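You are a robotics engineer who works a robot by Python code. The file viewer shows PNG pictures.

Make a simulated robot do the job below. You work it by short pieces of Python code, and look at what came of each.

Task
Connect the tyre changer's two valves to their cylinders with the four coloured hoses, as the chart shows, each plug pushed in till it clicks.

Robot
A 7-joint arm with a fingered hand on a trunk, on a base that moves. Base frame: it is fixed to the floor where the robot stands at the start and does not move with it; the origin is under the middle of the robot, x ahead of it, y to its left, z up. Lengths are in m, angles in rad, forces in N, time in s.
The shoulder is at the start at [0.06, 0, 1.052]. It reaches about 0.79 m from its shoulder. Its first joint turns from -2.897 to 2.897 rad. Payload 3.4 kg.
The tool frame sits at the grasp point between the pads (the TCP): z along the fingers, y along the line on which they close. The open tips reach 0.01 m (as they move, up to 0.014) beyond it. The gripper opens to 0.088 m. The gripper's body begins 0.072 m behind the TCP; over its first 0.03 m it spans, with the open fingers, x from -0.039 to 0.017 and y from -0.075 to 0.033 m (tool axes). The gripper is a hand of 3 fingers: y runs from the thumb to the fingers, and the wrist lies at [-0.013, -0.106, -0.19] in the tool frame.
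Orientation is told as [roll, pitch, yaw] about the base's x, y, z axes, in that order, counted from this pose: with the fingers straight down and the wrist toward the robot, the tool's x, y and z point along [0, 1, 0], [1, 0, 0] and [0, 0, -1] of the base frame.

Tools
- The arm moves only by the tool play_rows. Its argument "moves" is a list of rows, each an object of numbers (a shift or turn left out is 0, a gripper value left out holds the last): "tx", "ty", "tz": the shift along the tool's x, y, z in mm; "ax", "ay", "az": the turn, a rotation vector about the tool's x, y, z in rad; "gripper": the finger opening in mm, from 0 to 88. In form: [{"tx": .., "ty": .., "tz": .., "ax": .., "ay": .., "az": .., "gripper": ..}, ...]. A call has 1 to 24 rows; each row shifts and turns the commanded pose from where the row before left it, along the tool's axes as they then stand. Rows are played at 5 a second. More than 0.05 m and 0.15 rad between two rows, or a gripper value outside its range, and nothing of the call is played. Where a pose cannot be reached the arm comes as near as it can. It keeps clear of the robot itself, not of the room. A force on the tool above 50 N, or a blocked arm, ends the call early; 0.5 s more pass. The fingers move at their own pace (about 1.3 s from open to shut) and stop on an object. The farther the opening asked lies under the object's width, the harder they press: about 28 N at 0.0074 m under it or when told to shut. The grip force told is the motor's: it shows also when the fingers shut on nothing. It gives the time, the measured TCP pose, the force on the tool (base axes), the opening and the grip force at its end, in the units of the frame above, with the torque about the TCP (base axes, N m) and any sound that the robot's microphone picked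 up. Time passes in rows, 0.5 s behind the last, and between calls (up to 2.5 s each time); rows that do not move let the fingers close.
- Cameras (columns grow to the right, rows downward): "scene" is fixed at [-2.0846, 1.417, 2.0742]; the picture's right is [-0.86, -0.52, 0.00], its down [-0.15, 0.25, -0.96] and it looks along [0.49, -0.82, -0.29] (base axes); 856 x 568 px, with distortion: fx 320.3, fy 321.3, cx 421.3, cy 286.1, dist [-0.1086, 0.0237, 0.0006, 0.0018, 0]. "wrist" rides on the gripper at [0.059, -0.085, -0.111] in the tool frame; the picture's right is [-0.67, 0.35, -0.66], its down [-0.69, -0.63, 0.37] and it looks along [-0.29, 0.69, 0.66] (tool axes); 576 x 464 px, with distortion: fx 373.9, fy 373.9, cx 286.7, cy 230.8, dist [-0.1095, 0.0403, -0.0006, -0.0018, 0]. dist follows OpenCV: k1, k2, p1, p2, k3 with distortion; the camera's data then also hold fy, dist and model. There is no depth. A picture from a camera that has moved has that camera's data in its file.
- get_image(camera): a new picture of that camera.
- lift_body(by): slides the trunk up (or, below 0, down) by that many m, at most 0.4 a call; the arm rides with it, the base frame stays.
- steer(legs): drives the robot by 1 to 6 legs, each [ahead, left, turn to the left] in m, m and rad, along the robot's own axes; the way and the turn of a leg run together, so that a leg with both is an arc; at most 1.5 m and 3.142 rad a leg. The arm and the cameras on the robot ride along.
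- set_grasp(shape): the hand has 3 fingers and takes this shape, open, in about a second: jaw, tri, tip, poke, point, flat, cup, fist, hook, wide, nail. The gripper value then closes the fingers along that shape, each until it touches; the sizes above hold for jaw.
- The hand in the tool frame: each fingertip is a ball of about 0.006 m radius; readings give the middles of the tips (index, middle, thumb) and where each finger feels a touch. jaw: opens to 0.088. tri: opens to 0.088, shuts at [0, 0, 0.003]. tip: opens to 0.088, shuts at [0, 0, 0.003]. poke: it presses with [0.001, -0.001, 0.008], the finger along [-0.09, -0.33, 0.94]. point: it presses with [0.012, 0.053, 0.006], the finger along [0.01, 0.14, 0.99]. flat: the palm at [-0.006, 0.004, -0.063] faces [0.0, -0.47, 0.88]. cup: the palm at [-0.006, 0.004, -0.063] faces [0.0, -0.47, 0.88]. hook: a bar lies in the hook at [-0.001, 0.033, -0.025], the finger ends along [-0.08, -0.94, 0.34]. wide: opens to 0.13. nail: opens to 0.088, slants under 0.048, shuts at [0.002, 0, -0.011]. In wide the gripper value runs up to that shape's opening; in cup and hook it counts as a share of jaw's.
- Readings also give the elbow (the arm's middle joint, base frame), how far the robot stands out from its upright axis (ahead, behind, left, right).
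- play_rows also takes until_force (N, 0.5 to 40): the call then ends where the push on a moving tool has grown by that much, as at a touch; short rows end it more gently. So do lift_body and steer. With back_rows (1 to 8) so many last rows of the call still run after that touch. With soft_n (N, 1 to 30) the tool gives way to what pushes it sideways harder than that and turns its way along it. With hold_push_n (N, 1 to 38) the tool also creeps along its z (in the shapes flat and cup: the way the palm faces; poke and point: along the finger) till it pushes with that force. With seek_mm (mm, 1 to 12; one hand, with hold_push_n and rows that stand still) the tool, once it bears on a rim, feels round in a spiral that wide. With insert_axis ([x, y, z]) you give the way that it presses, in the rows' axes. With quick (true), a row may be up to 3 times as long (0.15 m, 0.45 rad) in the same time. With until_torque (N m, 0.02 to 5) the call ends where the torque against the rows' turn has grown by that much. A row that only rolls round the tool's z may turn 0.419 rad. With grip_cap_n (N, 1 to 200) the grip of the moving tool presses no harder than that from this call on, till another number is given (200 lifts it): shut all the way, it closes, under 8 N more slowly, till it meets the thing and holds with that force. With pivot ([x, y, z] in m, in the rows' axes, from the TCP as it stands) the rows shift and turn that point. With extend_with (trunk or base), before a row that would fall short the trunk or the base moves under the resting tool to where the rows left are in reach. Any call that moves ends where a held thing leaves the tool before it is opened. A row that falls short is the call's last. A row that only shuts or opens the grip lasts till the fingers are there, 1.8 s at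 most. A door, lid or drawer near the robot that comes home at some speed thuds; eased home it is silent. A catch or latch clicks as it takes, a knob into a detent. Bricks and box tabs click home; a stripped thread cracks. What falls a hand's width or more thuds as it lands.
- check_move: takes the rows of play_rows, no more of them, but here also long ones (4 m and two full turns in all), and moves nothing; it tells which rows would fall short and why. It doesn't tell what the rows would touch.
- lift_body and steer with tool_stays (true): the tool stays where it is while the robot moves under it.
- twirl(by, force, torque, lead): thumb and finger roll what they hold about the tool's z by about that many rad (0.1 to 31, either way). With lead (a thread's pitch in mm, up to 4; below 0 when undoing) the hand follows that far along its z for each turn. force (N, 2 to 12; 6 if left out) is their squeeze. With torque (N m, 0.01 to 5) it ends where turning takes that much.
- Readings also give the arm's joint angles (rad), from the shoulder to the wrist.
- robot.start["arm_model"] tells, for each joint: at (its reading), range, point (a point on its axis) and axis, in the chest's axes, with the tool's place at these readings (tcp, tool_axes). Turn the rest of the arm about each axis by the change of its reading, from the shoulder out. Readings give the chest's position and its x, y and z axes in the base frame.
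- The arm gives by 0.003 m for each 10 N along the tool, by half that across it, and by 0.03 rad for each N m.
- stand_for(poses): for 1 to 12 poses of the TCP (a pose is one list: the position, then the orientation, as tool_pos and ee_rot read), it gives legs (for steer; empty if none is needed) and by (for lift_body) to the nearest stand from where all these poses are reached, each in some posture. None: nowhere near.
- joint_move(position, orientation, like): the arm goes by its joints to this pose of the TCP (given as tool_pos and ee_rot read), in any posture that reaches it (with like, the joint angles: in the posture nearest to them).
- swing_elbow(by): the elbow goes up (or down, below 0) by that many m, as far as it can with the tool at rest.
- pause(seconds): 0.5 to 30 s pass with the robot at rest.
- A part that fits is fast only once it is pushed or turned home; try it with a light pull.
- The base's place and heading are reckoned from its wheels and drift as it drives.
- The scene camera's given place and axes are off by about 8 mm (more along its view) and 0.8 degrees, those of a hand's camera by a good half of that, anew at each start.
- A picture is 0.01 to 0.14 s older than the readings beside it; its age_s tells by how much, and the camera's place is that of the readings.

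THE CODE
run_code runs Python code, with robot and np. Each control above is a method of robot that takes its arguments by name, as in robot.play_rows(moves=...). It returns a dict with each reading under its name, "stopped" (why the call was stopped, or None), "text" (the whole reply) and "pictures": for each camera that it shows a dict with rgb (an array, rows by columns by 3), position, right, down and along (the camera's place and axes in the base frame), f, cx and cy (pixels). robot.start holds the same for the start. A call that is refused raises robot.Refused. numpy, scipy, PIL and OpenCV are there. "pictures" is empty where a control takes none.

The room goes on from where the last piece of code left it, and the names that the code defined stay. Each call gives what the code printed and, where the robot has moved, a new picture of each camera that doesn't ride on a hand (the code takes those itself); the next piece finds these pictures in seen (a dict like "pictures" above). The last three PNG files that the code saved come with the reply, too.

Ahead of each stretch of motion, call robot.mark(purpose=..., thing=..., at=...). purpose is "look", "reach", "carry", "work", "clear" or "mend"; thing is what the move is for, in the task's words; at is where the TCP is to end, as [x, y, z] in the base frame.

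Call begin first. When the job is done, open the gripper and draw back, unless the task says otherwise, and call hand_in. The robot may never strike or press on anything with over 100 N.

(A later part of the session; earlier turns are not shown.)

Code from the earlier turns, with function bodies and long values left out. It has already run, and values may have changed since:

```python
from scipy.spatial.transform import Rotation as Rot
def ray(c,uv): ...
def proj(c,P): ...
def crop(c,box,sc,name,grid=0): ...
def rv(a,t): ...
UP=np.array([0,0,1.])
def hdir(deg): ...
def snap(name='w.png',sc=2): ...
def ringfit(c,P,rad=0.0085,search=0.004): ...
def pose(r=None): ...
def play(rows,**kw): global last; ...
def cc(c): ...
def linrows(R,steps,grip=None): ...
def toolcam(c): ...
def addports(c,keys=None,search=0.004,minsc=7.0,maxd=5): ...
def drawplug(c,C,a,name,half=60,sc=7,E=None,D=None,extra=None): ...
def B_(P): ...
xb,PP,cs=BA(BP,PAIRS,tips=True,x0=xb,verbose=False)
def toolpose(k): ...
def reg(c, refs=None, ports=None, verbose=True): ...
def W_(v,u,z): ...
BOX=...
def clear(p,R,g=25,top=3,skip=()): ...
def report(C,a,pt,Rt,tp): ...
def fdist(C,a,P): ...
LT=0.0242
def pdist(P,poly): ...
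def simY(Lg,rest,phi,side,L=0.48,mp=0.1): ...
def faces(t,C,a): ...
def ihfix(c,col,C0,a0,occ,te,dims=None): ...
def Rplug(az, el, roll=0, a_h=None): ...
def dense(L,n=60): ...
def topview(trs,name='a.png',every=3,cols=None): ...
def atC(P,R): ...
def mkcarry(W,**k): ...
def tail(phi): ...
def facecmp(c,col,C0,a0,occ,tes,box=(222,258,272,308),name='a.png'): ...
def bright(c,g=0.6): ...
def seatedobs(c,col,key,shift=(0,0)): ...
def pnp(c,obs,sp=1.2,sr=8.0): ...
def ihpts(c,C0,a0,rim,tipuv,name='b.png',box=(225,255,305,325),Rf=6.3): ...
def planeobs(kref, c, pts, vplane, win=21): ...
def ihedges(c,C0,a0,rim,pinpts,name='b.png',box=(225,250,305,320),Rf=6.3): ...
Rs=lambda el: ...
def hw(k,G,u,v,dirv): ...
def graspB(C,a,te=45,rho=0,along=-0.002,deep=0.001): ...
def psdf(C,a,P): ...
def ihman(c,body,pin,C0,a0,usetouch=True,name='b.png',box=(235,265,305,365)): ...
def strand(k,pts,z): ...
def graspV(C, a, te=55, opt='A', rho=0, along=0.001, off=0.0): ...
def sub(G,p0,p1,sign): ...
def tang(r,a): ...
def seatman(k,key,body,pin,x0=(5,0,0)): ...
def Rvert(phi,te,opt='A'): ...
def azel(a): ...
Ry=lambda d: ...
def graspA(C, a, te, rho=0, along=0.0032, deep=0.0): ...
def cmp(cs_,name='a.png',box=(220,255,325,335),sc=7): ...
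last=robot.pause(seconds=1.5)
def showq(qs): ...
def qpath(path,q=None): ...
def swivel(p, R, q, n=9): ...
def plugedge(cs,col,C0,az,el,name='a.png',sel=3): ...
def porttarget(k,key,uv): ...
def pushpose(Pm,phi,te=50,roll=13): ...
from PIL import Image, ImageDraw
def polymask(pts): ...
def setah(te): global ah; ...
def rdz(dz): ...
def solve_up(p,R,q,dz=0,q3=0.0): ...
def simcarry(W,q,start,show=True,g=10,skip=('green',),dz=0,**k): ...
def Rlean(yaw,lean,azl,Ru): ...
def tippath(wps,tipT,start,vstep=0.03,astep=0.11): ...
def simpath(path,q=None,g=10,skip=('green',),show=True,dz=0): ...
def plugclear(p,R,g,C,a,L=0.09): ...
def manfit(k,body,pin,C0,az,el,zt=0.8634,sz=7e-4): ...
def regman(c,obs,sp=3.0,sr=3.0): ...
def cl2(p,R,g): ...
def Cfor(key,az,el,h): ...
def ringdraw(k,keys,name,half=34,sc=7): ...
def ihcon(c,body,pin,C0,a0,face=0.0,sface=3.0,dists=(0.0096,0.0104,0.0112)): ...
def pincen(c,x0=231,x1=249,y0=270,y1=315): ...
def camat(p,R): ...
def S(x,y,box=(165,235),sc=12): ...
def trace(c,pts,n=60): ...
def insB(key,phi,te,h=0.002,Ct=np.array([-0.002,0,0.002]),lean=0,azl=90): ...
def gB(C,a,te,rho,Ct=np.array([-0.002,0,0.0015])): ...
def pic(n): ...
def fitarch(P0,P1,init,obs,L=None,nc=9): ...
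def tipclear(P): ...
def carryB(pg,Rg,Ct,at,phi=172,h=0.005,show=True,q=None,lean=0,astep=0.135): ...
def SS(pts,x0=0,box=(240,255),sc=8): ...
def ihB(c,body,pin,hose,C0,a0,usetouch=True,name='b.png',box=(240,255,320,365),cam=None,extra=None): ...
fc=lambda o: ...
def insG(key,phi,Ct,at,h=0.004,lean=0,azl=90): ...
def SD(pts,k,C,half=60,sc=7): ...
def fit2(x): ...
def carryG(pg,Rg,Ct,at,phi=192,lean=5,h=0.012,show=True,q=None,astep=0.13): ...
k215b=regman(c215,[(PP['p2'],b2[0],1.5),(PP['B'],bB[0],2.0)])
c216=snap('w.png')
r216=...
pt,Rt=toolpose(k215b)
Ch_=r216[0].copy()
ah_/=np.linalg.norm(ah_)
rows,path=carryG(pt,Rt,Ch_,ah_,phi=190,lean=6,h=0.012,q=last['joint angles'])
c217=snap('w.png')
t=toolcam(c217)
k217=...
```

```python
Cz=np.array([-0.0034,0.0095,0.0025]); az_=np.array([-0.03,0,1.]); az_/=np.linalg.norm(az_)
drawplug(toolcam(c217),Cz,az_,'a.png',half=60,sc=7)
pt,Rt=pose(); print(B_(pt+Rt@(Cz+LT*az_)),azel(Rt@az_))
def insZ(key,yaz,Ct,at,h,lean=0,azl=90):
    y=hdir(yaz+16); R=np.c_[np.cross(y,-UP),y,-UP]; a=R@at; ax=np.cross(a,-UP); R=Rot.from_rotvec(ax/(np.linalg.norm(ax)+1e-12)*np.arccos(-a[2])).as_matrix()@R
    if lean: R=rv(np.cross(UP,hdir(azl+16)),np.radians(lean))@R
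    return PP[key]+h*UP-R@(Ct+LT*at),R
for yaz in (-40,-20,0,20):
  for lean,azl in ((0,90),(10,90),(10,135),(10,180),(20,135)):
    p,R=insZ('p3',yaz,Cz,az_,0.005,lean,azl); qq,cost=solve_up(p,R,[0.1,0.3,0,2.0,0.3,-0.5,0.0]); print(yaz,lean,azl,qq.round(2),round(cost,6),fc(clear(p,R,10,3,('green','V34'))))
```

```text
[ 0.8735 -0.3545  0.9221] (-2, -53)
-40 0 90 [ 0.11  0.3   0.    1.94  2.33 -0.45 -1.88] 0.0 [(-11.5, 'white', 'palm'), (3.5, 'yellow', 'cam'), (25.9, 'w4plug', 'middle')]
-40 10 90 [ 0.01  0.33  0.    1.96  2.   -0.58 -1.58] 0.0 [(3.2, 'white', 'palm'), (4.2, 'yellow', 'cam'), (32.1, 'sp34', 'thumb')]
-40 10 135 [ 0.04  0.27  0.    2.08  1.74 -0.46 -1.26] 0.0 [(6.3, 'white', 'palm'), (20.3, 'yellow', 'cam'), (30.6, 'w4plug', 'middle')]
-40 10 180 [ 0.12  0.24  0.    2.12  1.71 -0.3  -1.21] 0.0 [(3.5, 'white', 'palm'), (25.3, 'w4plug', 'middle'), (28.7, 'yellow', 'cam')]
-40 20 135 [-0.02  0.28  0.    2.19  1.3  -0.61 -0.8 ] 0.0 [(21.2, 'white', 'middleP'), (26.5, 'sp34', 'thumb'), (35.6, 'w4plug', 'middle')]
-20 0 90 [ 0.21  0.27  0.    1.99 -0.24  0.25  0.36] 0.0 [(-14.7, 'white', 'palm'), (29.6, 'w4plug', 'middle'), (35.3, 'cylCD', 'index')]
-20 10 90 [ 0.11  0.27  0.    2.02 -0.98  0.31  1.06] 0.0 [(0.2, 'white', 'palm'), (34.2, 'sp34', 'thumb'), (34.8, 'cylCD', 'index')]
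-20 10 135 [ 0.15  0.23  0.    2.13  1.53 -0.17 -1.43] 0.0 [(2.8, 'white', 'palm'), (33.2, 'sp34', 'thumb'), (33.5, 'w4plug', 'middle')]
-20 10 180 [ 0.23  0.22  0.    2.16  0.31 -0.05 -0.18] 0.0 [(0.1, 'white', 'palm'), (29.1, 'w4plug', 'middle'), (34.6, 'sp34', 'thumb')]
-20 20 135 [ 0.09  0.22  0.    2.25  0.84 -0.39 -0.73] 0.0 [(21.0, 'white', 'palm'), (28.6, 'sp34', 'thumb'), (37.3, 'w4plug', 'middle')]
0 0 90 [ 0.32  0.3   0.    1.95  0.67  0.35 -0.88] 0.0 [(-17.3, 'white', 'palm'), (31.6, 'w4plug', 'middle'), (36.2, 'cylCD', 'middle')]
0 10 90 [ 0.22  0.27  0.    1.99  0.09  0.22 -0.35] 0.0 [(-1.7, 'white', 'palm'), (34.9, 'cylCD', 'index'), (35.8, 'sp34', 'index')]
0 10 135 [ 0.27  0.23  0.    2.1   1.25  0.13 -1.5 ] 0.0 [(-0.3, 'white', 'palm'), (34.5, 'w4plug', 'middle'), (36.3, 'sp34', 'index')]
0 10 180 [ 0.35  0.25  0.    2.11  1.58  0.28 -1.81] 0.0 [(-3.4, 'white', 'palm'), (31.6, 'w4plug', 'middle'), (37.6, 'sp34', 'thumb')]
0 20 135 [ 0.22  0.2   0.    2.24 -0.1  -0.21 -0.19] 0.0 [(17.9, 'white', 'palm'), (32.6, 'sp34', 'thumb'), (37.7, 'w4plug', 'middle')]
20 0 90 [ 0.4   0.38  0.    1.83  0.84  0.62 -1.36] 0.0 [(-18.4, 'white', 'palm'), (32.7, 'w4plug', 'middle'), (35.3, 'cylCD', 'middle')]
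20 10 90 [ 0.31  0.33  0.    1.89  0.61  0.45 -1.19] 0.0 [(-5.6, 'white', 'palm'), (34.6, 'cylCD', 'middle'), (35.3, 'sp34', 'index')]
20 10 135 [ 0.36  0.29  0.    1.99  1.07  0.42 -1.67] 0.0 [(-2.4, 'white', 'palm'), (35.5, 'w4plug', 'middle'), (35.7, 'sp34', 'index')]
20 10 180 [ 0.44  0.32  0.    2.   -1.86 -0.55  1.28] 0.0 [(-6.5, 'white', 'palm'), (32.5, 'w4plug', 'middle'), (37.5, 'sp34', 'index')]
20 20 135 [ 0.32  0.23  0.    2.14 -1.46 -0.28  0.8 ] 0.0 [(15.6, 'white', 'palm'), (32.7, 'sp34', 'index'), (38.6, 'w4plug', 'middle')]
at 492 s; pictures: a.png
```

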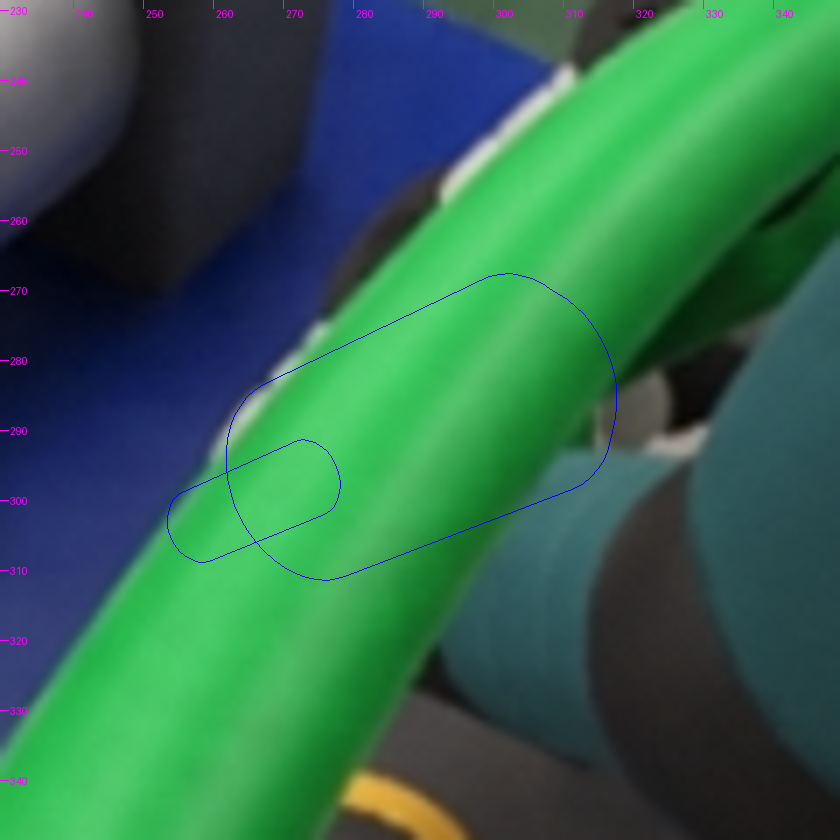

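```python
pe,Re=insZ('p3',-38,Cz,az_,0.014,16,130); tipT=Cz+LT*az_
pt,Rt=pose()
rows,path=tippath([(pe+Re@tipT,Re)],tipT,(pt,Rt),vstep=0.01,astep=0.13)
simpath(path,g=10); print(len(rows))
robot.mark(purpose='carry',thing='green hose: second plug to valve port 3',at=[float(x) for x in pe])
play(rows)
c218=snap('w.png')
crop(bright(c218),(225,245,335,355),8,'a.png',10)
```

```text
[ 0.8576 -0.3435  0.944 ] [-0.61  0.36 -0.64  2.19  1.4  -0.49  0.03] 0.0 0.0 dq 0.05 [(2.9, 'white', 'indexP'), (5.8, 'yellow', 'cam')]
[ 0.8562 -0.3426  0.9439] [-0.61  0.35 -0.65  2.19  1.4  -0.47 -0.08] 0.0 0.0 dq 0.11 [(3.8, 'white', 'indexP'), (7.0, 'yellow', 'cam')]
[ 0.8546 -0.3414  0.9438] [-0.61  0.34 -0.66  2.18  1.4  -0.45 -0.22] 0.0 0.0 dq 0.14 [(5.1, 'white', 'indexP'), (9.1, 'yellow', 'cam')]
[ 0.853  -0.3402  0.9435] [-0.62  0.33 -0.66  2.18  1.42 -0.43 -0.36] 0.0 0.0 dq 0.14 [(6.3, 'white', 'middle'), (12.1, 'yellow', 'cam')]
[ 0.8513 -0.3388  0.9432] [-0.62  0.32 -0.67  2.17  1.45 -0.42 -0.51] 0.0 0.0 dq 0.15 [(7.2, 'white', 'middleP'), (15.7, 'yellow', 'cam')]
[ 0.8496 -0.3375  0.9429] [-0.62  0.32 -0.67  2.16  1.49 -0.4  -0.67] 0.0 0.0 dq 0.16 [(8.4, 'white', 'middleP'), (20.0, 'yellow', 'cam')]
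[ 0.8479 -0.336   0.9424] [-0.62  0.31 -0.67  2.15  1.54 -0.39 -0.84] 0.0 0.0 dq 0.17 [(10.3, 'white', 'middleP'), (24.7, 'yellow', 'cam')]
[ 0.8464 -0.3348  0.942 ] [-0.62  0.31 -0.67  2.15  1.58 -0.38 -0.98] 0.0 0.0 dq 0.15 [(12.6, 'white', 'middleP'), (25.6, 'V34', 'thumb')]
[ 0.8456 -0.3341  0.9417] [-0.62  0.31 -0.66  2.14  1.61 -0.38 -1.06] 0.0 0.0 dq 0.08 [(14.1, 'white', 'middleP'), (25.5, 'V34', 'thumb')]
9
stopped None
time_s 495.1
tool_pos [0.9041, -0.0896, 0.9404]
ee_rot [-0.02, -0.28, -0.377]
contact_force [-0.5, -0.3, 0.0]
moment [-0.01, -0.02, -0.02]
finger_gap 0.0008
grasp_force 15.5
fingertips [[0.0042, -0.003, 0.0003], [-0.0115, 0.0156, 0.0066], [-0.0037, -0.001, -0.0004]]
joint angles [-0.649, 0.316, -0.705, 2.145, 1.58, -0.358, -1.023]
elbow [0.5171, -0.0565, 1.2977]
   touch: [-, [-0.0099, 0.0129, 0.0062], [-0.0013, 0.0013, -0.0001]]
   joints allow a turn about the tool's z of: [5.411, -0.175]
   robot x, y, heading: [0.3829, -0.1507, 0.276]
   chest position: [0.3797, -0.1465, 1.0552]
at 495 s; pictures: scene, w.png, a.png
```

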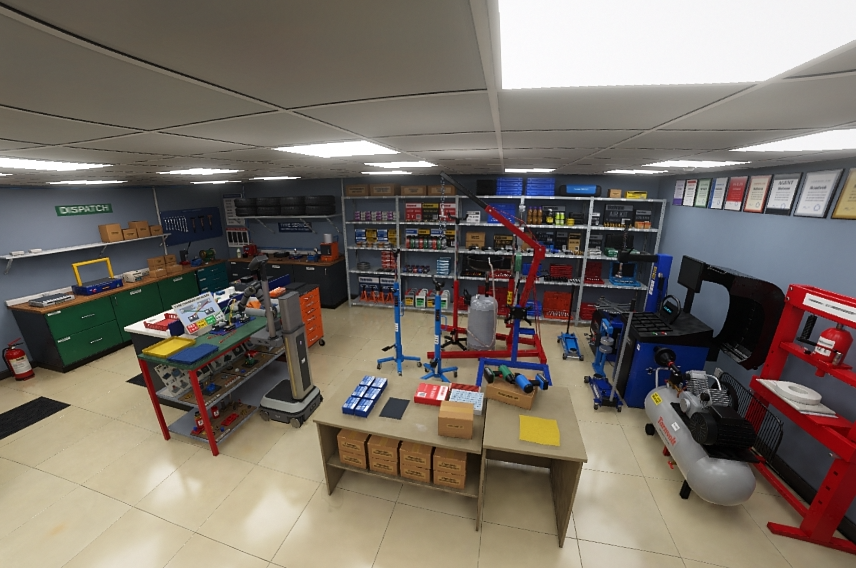

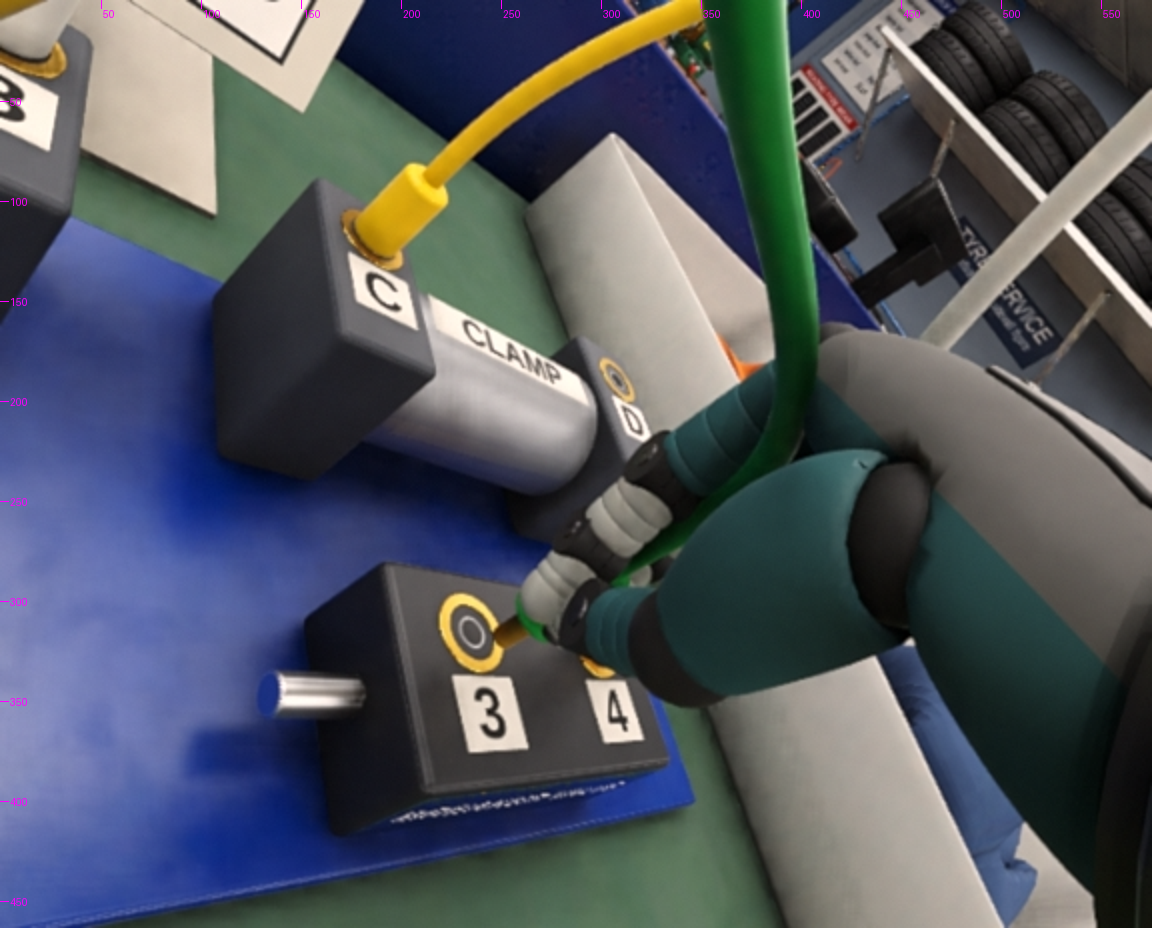

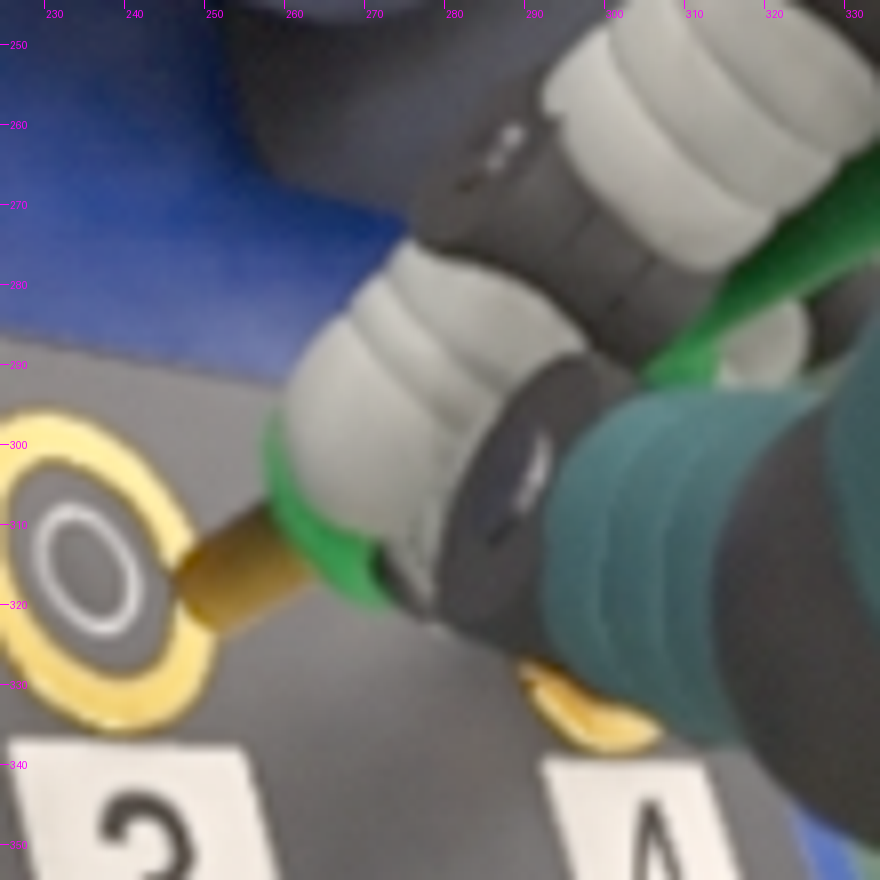

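```python
bx=(225,245,335,355)
b218=SS([(270,410),(264,455),(272,510),(310,555),(360,603),(385,606),(716,355),(714,382)],0,bx[:2])
p218=SS([(262,497),(222,527),(183,556),(174,580),(190,615),(218,637),(255,613),(305,580)],0,bx[:2])
h218=SS([(730,335),(800,292),(870,252)],0,bx[:2])
tps=np.array(last['fingertips'])
r218=ihB(c218,b218,p218,h218[:1],np.array([-0.005,0.007,0.004]),np.array([-0.1,-0.05,1]),name='a.png',box=bx,extra=lambda C,a:[(fdist(C,a,P)-d)/1.2e-3 for P,d in zip(tps[1:],(0.0100,0.0098))])
report(*r218,np.zeros(3),np.eye(3),tps)
ob=[(PP[k],ringfit(cc(c218),PP[k])[0],s_) for k,s_ in (('p3',0.3),('D',0.6),('C',1.5))]
k218=regman(c218,ob); print([o[1] for o in ob])
pt,Rt=toolpose(k218); C,a=r218; print('tip-port',B_(pt+Rt@(C+LT*a)-PP['p3'])*1e3,azel(Rt@a))
```

```text
C [-4.2  7.9  4.9] a [-0.035 -0.265  0.964] te 87.9 z0 -111.4 tip [-5.   1.5 28.2] res [0.2 1.7 2.4] rms 1.09 sd [0.2 0.3 0.4 0.7 0.4]
 tool C [-4.2  7.9  4.9] a [-0.035 -0.265  0.964] t_eff 87.9
   index along -1.9 dist 14.4 deep 7.9
   middle along -0.2 dist 10.8 deep -7.0
   thumb along -2.8 dist 10.0 deep 0.3
d [ 2.8 -4.2 -6.5 -8.8 -1.6  2.4] res [-0.1 -0.4  3.  -2.9 -4.6  7.6] tool-read [ 3.4 -4.9 -3.1]
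[array([235.66033282, 315.64462436]), array([308.21472552, 189.58447783]), array([192.73290246, 101.00909034])]
tip-port [-3.9 -2.7  6. ] (-112, -86)
at 495 s; pictures: a.png
```

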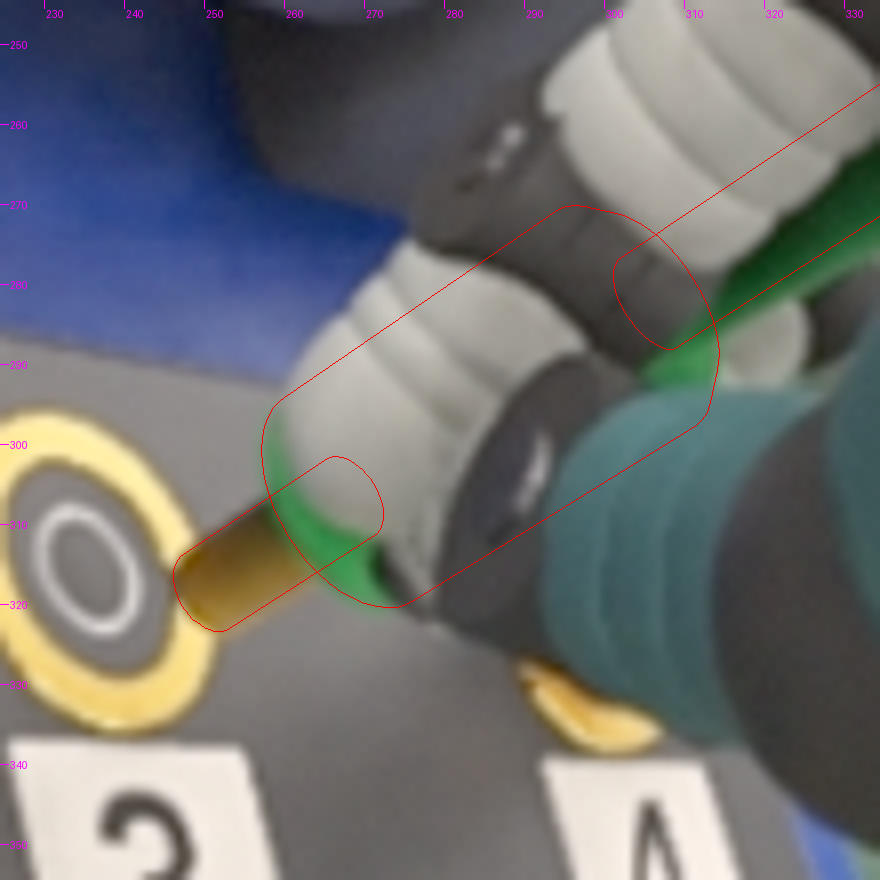

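```python
k218=regman(c218,ob[:2])
pt,Rt=toolpose(k218); print('tip-port',B_(pt+Rt@(C+LT*a)-PP['p3'])*1e3,azel(Rt@a))
addports(c218,['p3','D'],maxd=9); addports(c217,['D'],maxd=9)
k218b=reg(c218)
pt2,Rt2=toolpose(k218b); print('tip-port',B_(pt2+Rt2@(C+LT*a)-PP['p3'])*1e3,azel(Rt2@a),proj(k218b,PP['p3']))
print(ringfit(k218,PP['p3']),B_(ray(k218,ob[0][1])))
def boxdraw(k,keys,name):
    im=crop(k,(0,0,576,464),2,None); d=ImageDraw.Draw(im)
    for kk in keys:
        (v0,v1),(u0,u1),(z0,z1)=BOX[kk]; P=[W_(v0,u0,z1),W_(v1,u0,z1),W_(v1,u1,z1),W_(v0,u1,z1),W_(v0,u0,z1)]
        d.line([tuple((u+.5)*2) for u in proj(k,np.array(P))],fill='cyan')
    im.save(name)
boxdraw(k218,['V34','cylCD'],'a.png')
```

```text
d [-0.2 -0.7 -0.9  0.1 -0.1 -1.3] res [-0.1 -0.1  0.3  0.3] tool-read [ 1.1 -0.2  1.4]
tip-port [-6.2  2.3 10.5] (-114, -87)
p3 [235.7 315.6] [ 0.1 -1.8] 8.98 10.8 True
D [308.2 189.6] [-0.1 -1.8] 8.79 8.0 True
D [223.8 176.4] [2.  0.1] 8.8 8.9 True
reg [-0.3 -0.8 -0.8  0.5  0.1 -1.2] [121, 20, 20, 19] 2 tool [ 0.9051 -0.0896  0.9419] read [ 0.9041 -0.0896  0.9404]
tip-port [-6.3  2.2 10.6] (-114, -87) [235.3441716  315.47310109]
(array([235.66089844, 315.64789208]), np.float64(8.912409384629882), np.float64(10.837108578854213)) [ 0.329  -0.7052 -0.628 ]
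at 495 s; pictures: a.png
```

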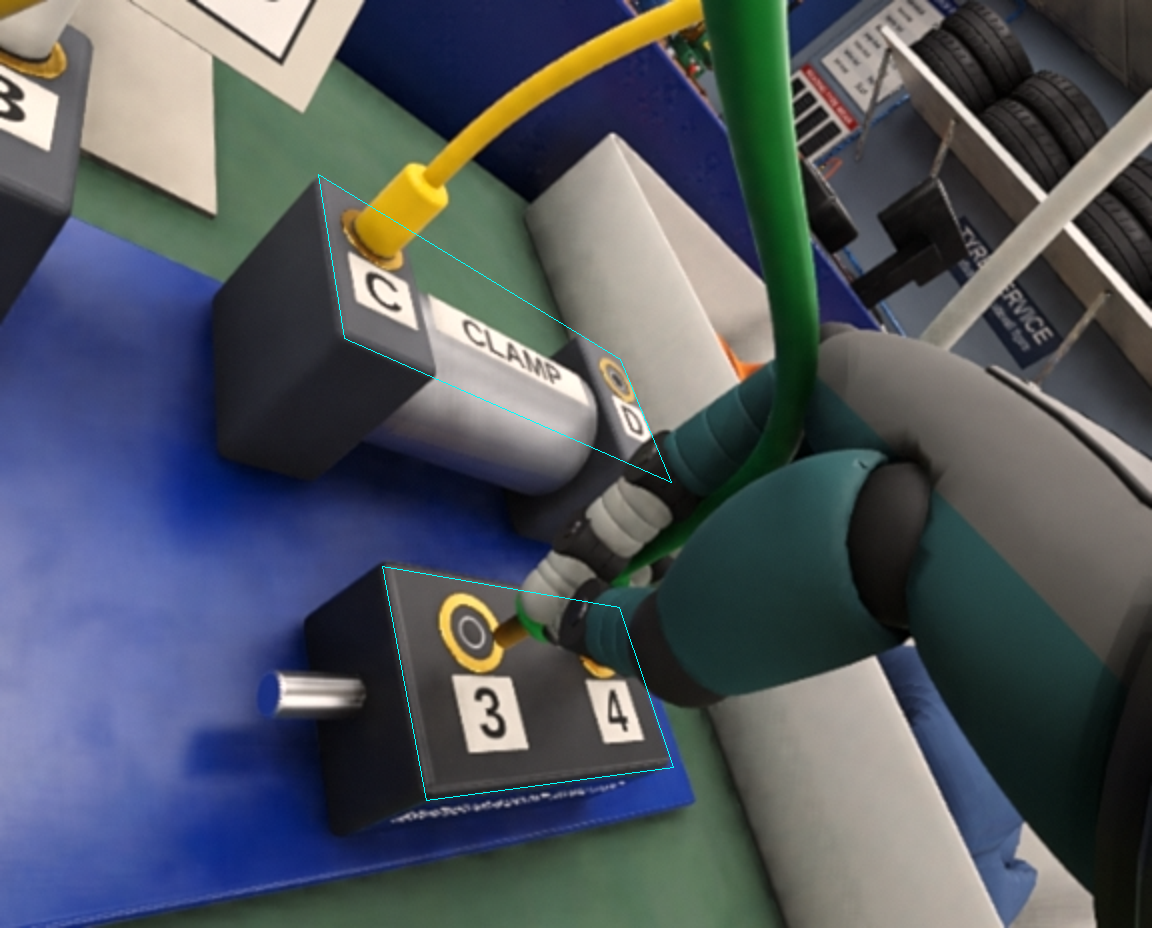

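```python
Cz,az_=r218; tipT=Cz+LT*az_
pt,Rt=toolpose(k218); aw=Rt@az_; ax=np.cross(aw,-UP); Re=Rot.from_rotvec(ax*0.6).as_matrix()@Rt
tgt=PP['p3']+W_(-0.0002,0.0004,0.0025)
rows,path=tippath([(tgt+W_(-0.001,0.0005,0.003),Re),(tgt,Re)],tipT,(pt,Rt),vstep=0.005)
print(len(rows),fc(clear(*path[-1],10,3,('green',))),fc(clear(path[-1][0]-0.015*UP,path[-1][1],10,3,('green',))))
play(rows)
c219=snap('w.png')
crop(bright(c219),(225,275,305,345),12,'a.png',10)
```

```text
5 [(9.6, 'white', 'palm'), (17.8, 'V34', 'thumb'), (28.4, 'yellow', 'cam')] [(2.8, 'V34', 'thumb'), (14.3, 'white', 'palm'), (16.2, 'sp34', 'thumb')]
stopped None
time_s 496.4
tool_pos [0.9102, -0.0905, 0.9336]
ee_rot [0.011, -0.267, -0.387]
contact_force [-0.1, 1.2, 0.4]
moment [-0.03, -0.02, 0.02]
finger_gap 0.0008
grasp_force 15.7
fingertips [[0.0042, -0.003, 0.0003], [-0.0115, 0.0156, 0.0066], [-0.0037, -0.001, -0.0004]]
joint angles [-0.627, 0.351, -0.709, 2.133, 1.527, -0.305, -0.941]
elbow [0.5253, -0.0522, 1.2897]
   touch: [-, [-0.0102, 0.0127, 0.0058], [-0.0018, 0.0011, 0.0008]]
   joints allow a turn about the tool's z of: [5.411, 0.0]
   robot x, y, heading: [0.3829, -0.1507, 0.276]
   chest position: [0.3797, -0.1464, 1.0552]
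at 496 s; pictures: scene, w.png, a.png
```

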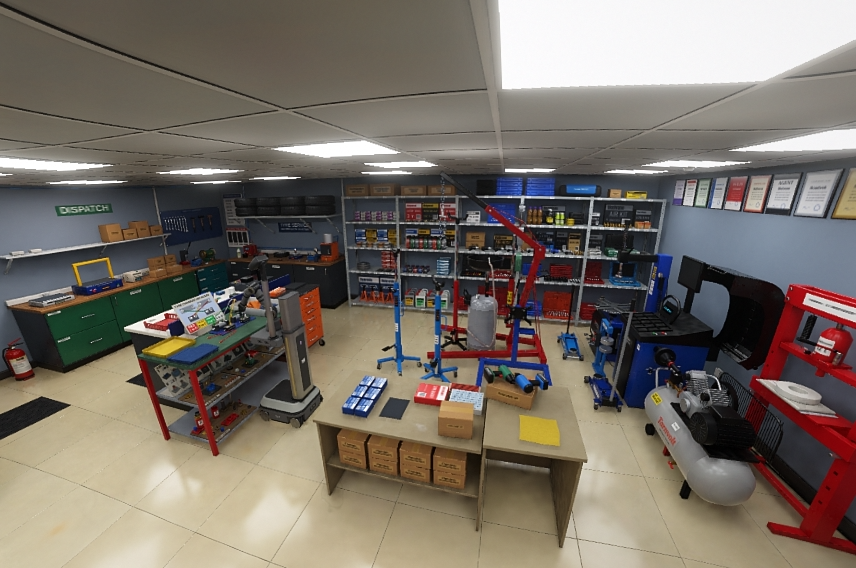

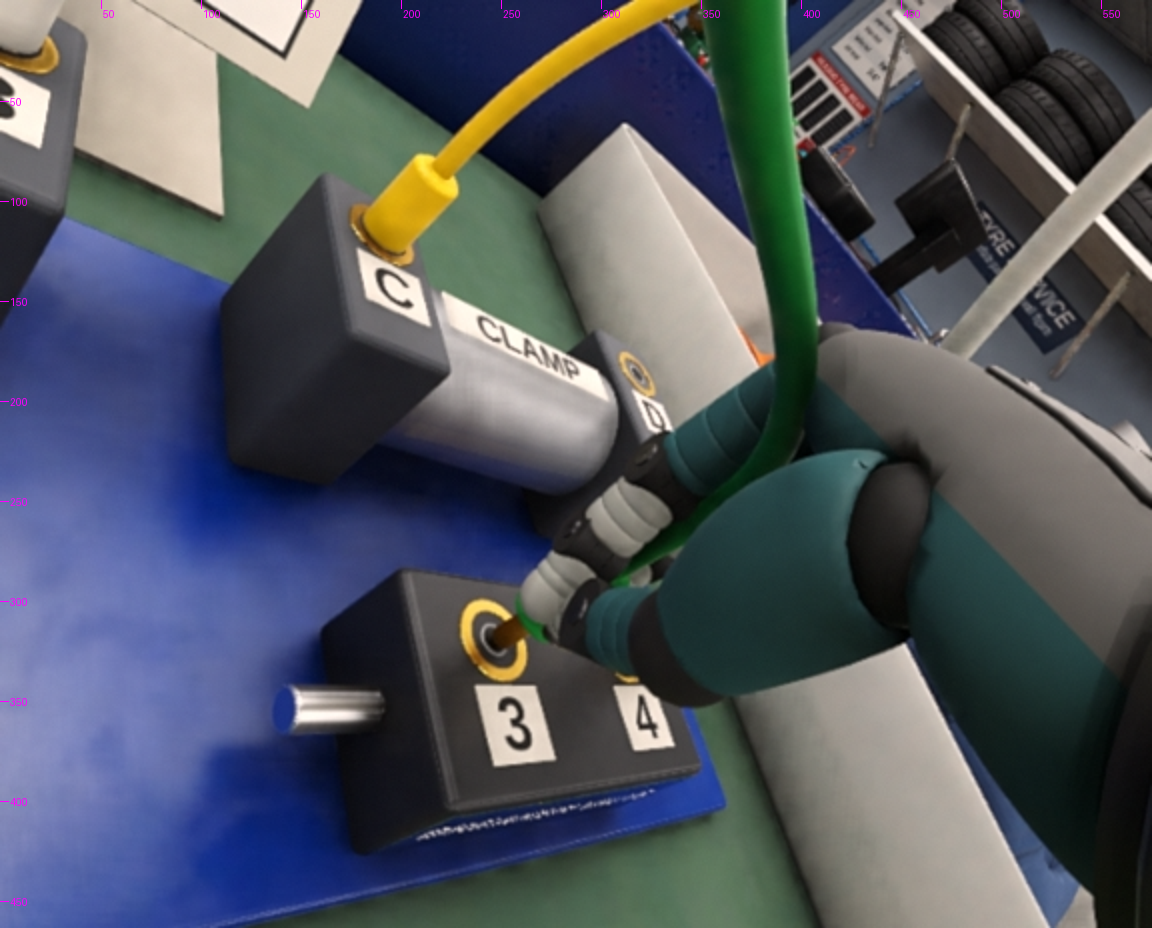

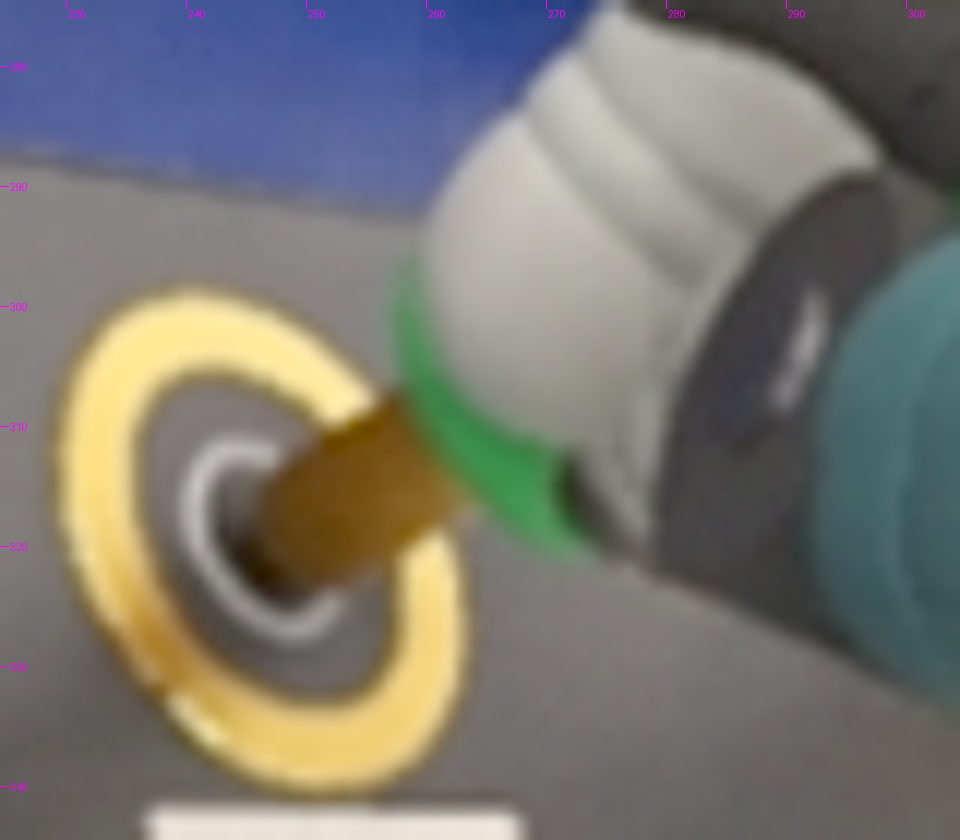

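```python
ob=[(PP[k],ringfit(cc(c219),PP[k])[0],s_) for k,s_ in (('p3',0.3),('D',0.6))]
k219=regman(c219,ob); print([o[1] for o in ob],proj(k219,PP['p3']))
pt,Rt=toolpose(k219); print('tip-port',B_(pt+Rt@tipT-PP['p3'])*1e3,azel(Rt@az_))
im=drawplug(k219,pt+Rt@Cz,Rt@az_,None,half=45,sc=10); im.save('a.png')
```

```text
d [-0.8 -0.1 -0.4 -0.  -0.1 -0.5] res [-0.  -0.   0.2  0.1] tool-read [ 0.6 -0.1  0.8]
[array([246.8158178 , 319.34634625]), array([318.19265676, 186.66830194])] [246.80098047 319.34380799]
tip-port [-0.8  0.7  2.8] (-126, -89)
at 496 s; pictures: a.png
```

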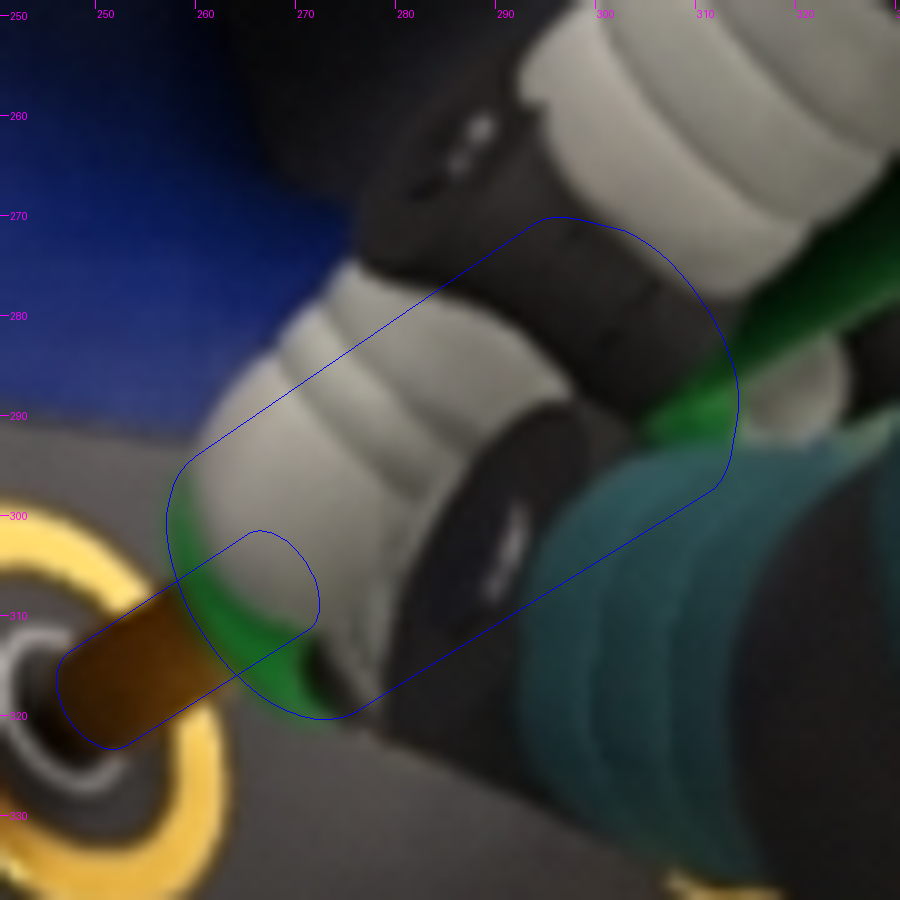

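```python
robot.mark(purpose='work',thing='green hose: push plug into valve port 3',at=[float(x) for x in pt-0.015*UP])
rows=linrows(Rt,[W_(0.0009,-0.0007,-0.0016)]+[-0.0015*UP]*6)
play(rows,until_force=5)
c220=snap('w.png')
crop(bright(c220),(225,275,305,345),12,'a.png',10)
```

```text
stopped stopped in row 7: the force on the tool changed by as much as was asked; the commanded pose now lies on the row's line, as far along as the tool got
time_s 498.4
tool_pos [0.91, -0.0904, 0.9268]
ee_rot [0.011, -0.267, -0.386]
contact_force [-1.6, 0.1, 0.3]
moment [-0.02, 0.03, -0.04]
finger_gap 0.0004
grasp_force 21.7
fingertips [[0.0046, -0.0027, -0.0001], [-0.0123, 0.0154, 0.0066], [-0.0027, 0.0013, 0.0001]]
joint angles [-0.621, 0.375, -0.705, 2.131, 1.478, -0.298, -0.878]
elbow [0.5294, -0.0513, 1.289]
   touch: [-, [-0.0103, 0.0133, 0.0063], [-0.0018, 0.0021, -0.0001]]
   joints allow a turn about the tool's z of: [5.411, 0.0]
   robot x, y, heading: [0.3829, -0.1507, 0.276]
   chest position: [0.3794, -0.1464, 1.0551]
   stopped in row 7: the force on the tool changed by as much as was asked; the commanded pose now lies on the row's line, as far along as the tool got
at 498 s; pictures: scene, w.png, a.png
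```

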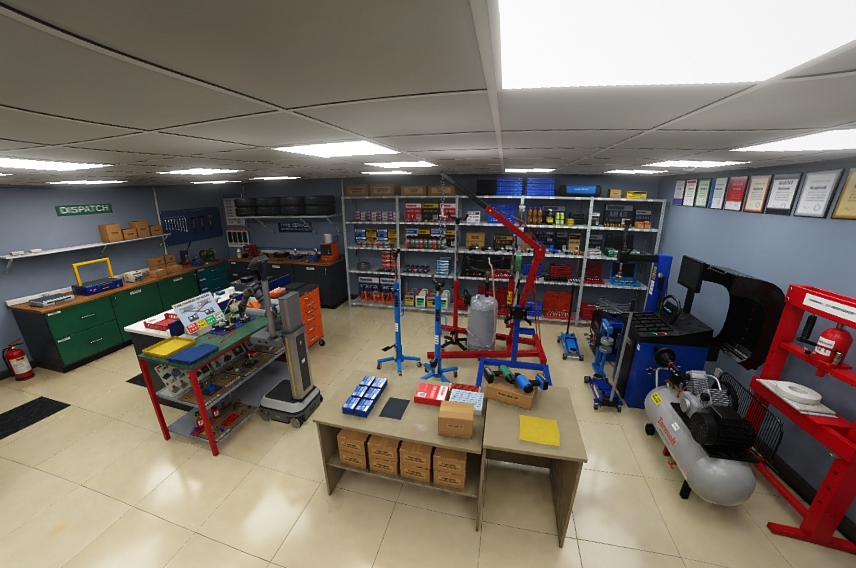

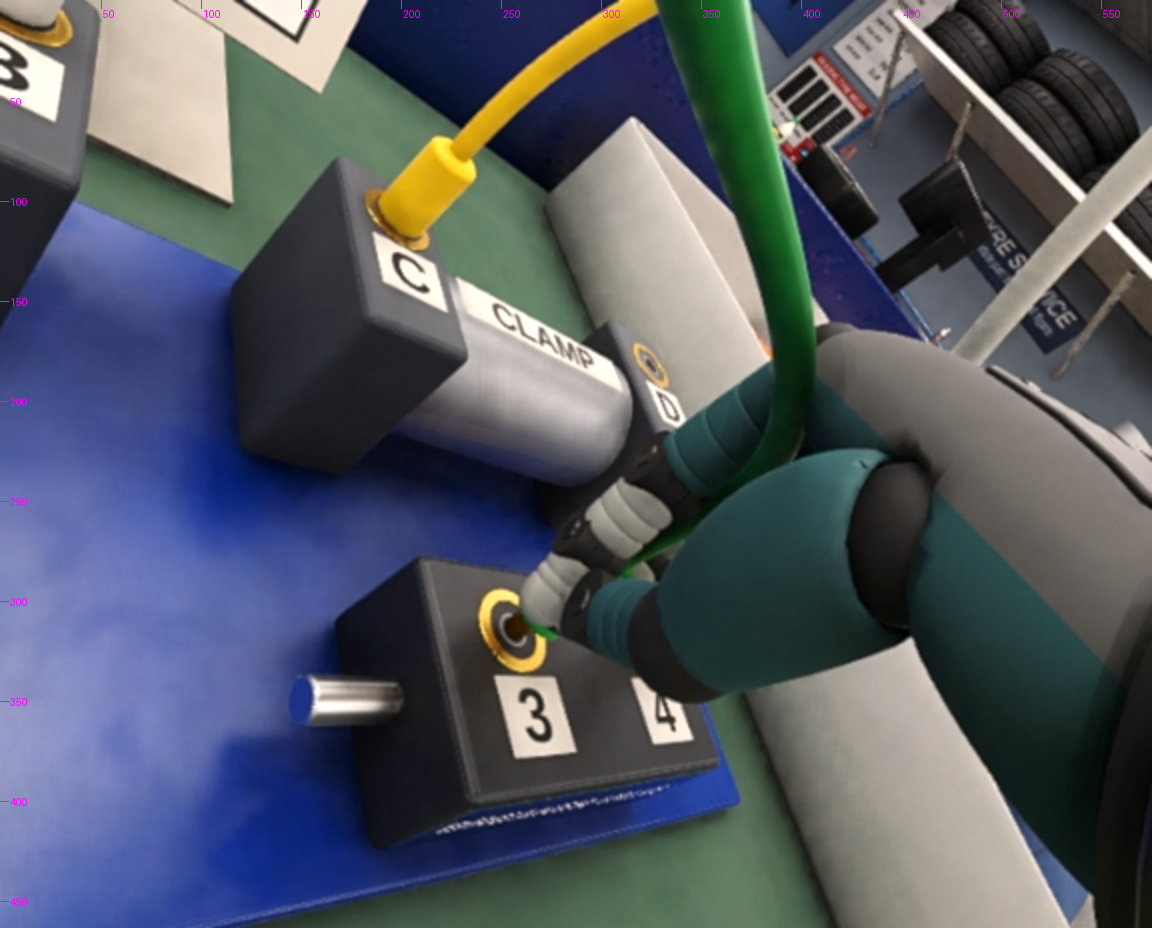

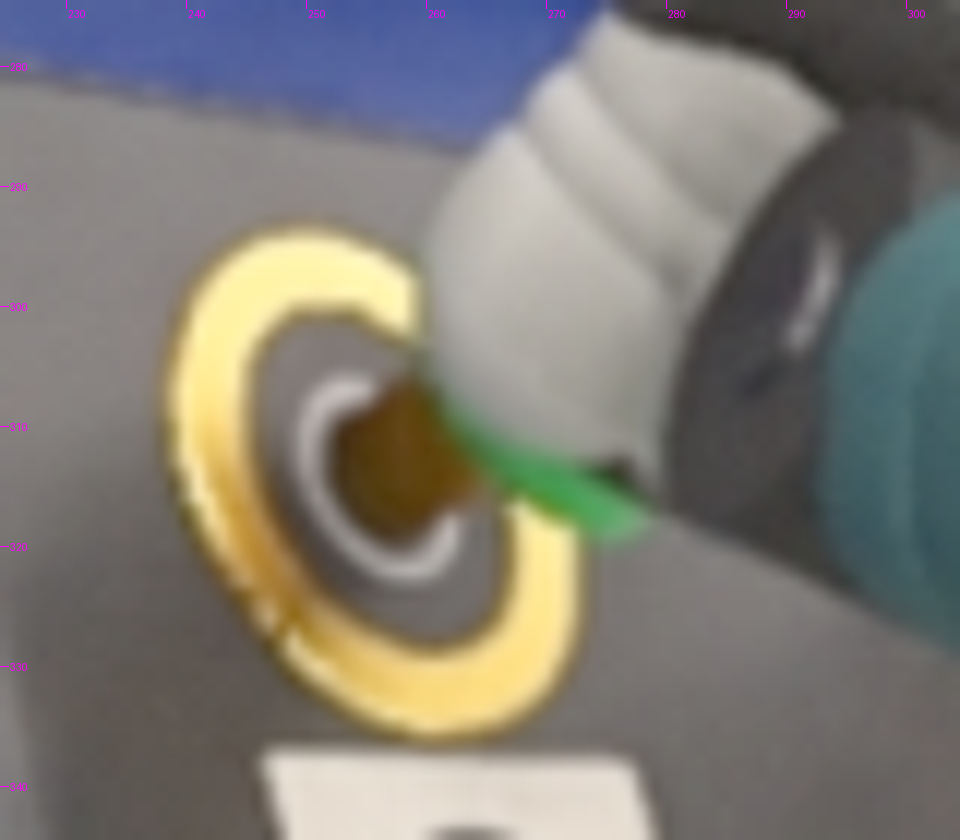

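```python
rows=linrows(Rt,[-0.0015*UP+np.array([-0.0002,0,0])]*2+[-0.0015*UP]*3)
play(rows)
c221=snap('w.png'); print(last['text'][-400:])
crop(bright(c221),(225,265,335,345),9,'a.png',10)
```

```text
stopped None
time_s 499.8
tool_pos [0.909, -0.0909, 0.9229]
ee_rot [0.012, -0.273, -0.388]
contact_force [-3.7, -2.0, 9.8]
moment [-0.11, -0.05, -0.03]
finger_gap 0.0008
grasp_force 21.5
fingertips [[0.0044, -0.0053, -0.0008], [-0.0064, 0.0183, 0.0067], [-0.0053, -0.0002, 0.0002]]
joint angles [-0.618, 0.389, -0.702, 2.135, 1.429, -0.302, -0.819]
elbow [0.5311, -0.0468, 1.2857]
   touch: [[0.0011, 0.0072, -0.0056], [-0.0052, 0.0145, 0.0068], [-0.0034, 0.0021, 0.0001]]
   joints allow a turn about the tool's z of: [5.411, 0.0]
   robot x, y, heading: [0.3829, -0.1507, 0.276]
   chest position: [0.3774, -0.1468, 1.0546]
 0.389, -0.702, 2.135, 1.429, -0.302, -0.819]
elbow: [0.5311, -0.0468, 1.2857]
joints allow a turn about the tool's z of: [5.411, 0.0]
trunk travel left (down, up): [-0.528, 0.062]
robot x, y, heading: [0.3829, -0.1507, 0.276]
stands out: [0.555, 0.273, 0.261, 0.277]
chest position: [0.3774, -0.1468, 1.0546]
chest axes: [[0.9613, 0.2756, 0.0015], [-0.2756, 0.9613, -0.0007], [-0.0016, 0.0002, 1.0]]
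at 500 s; pictures: scene, w.png, a.png
```

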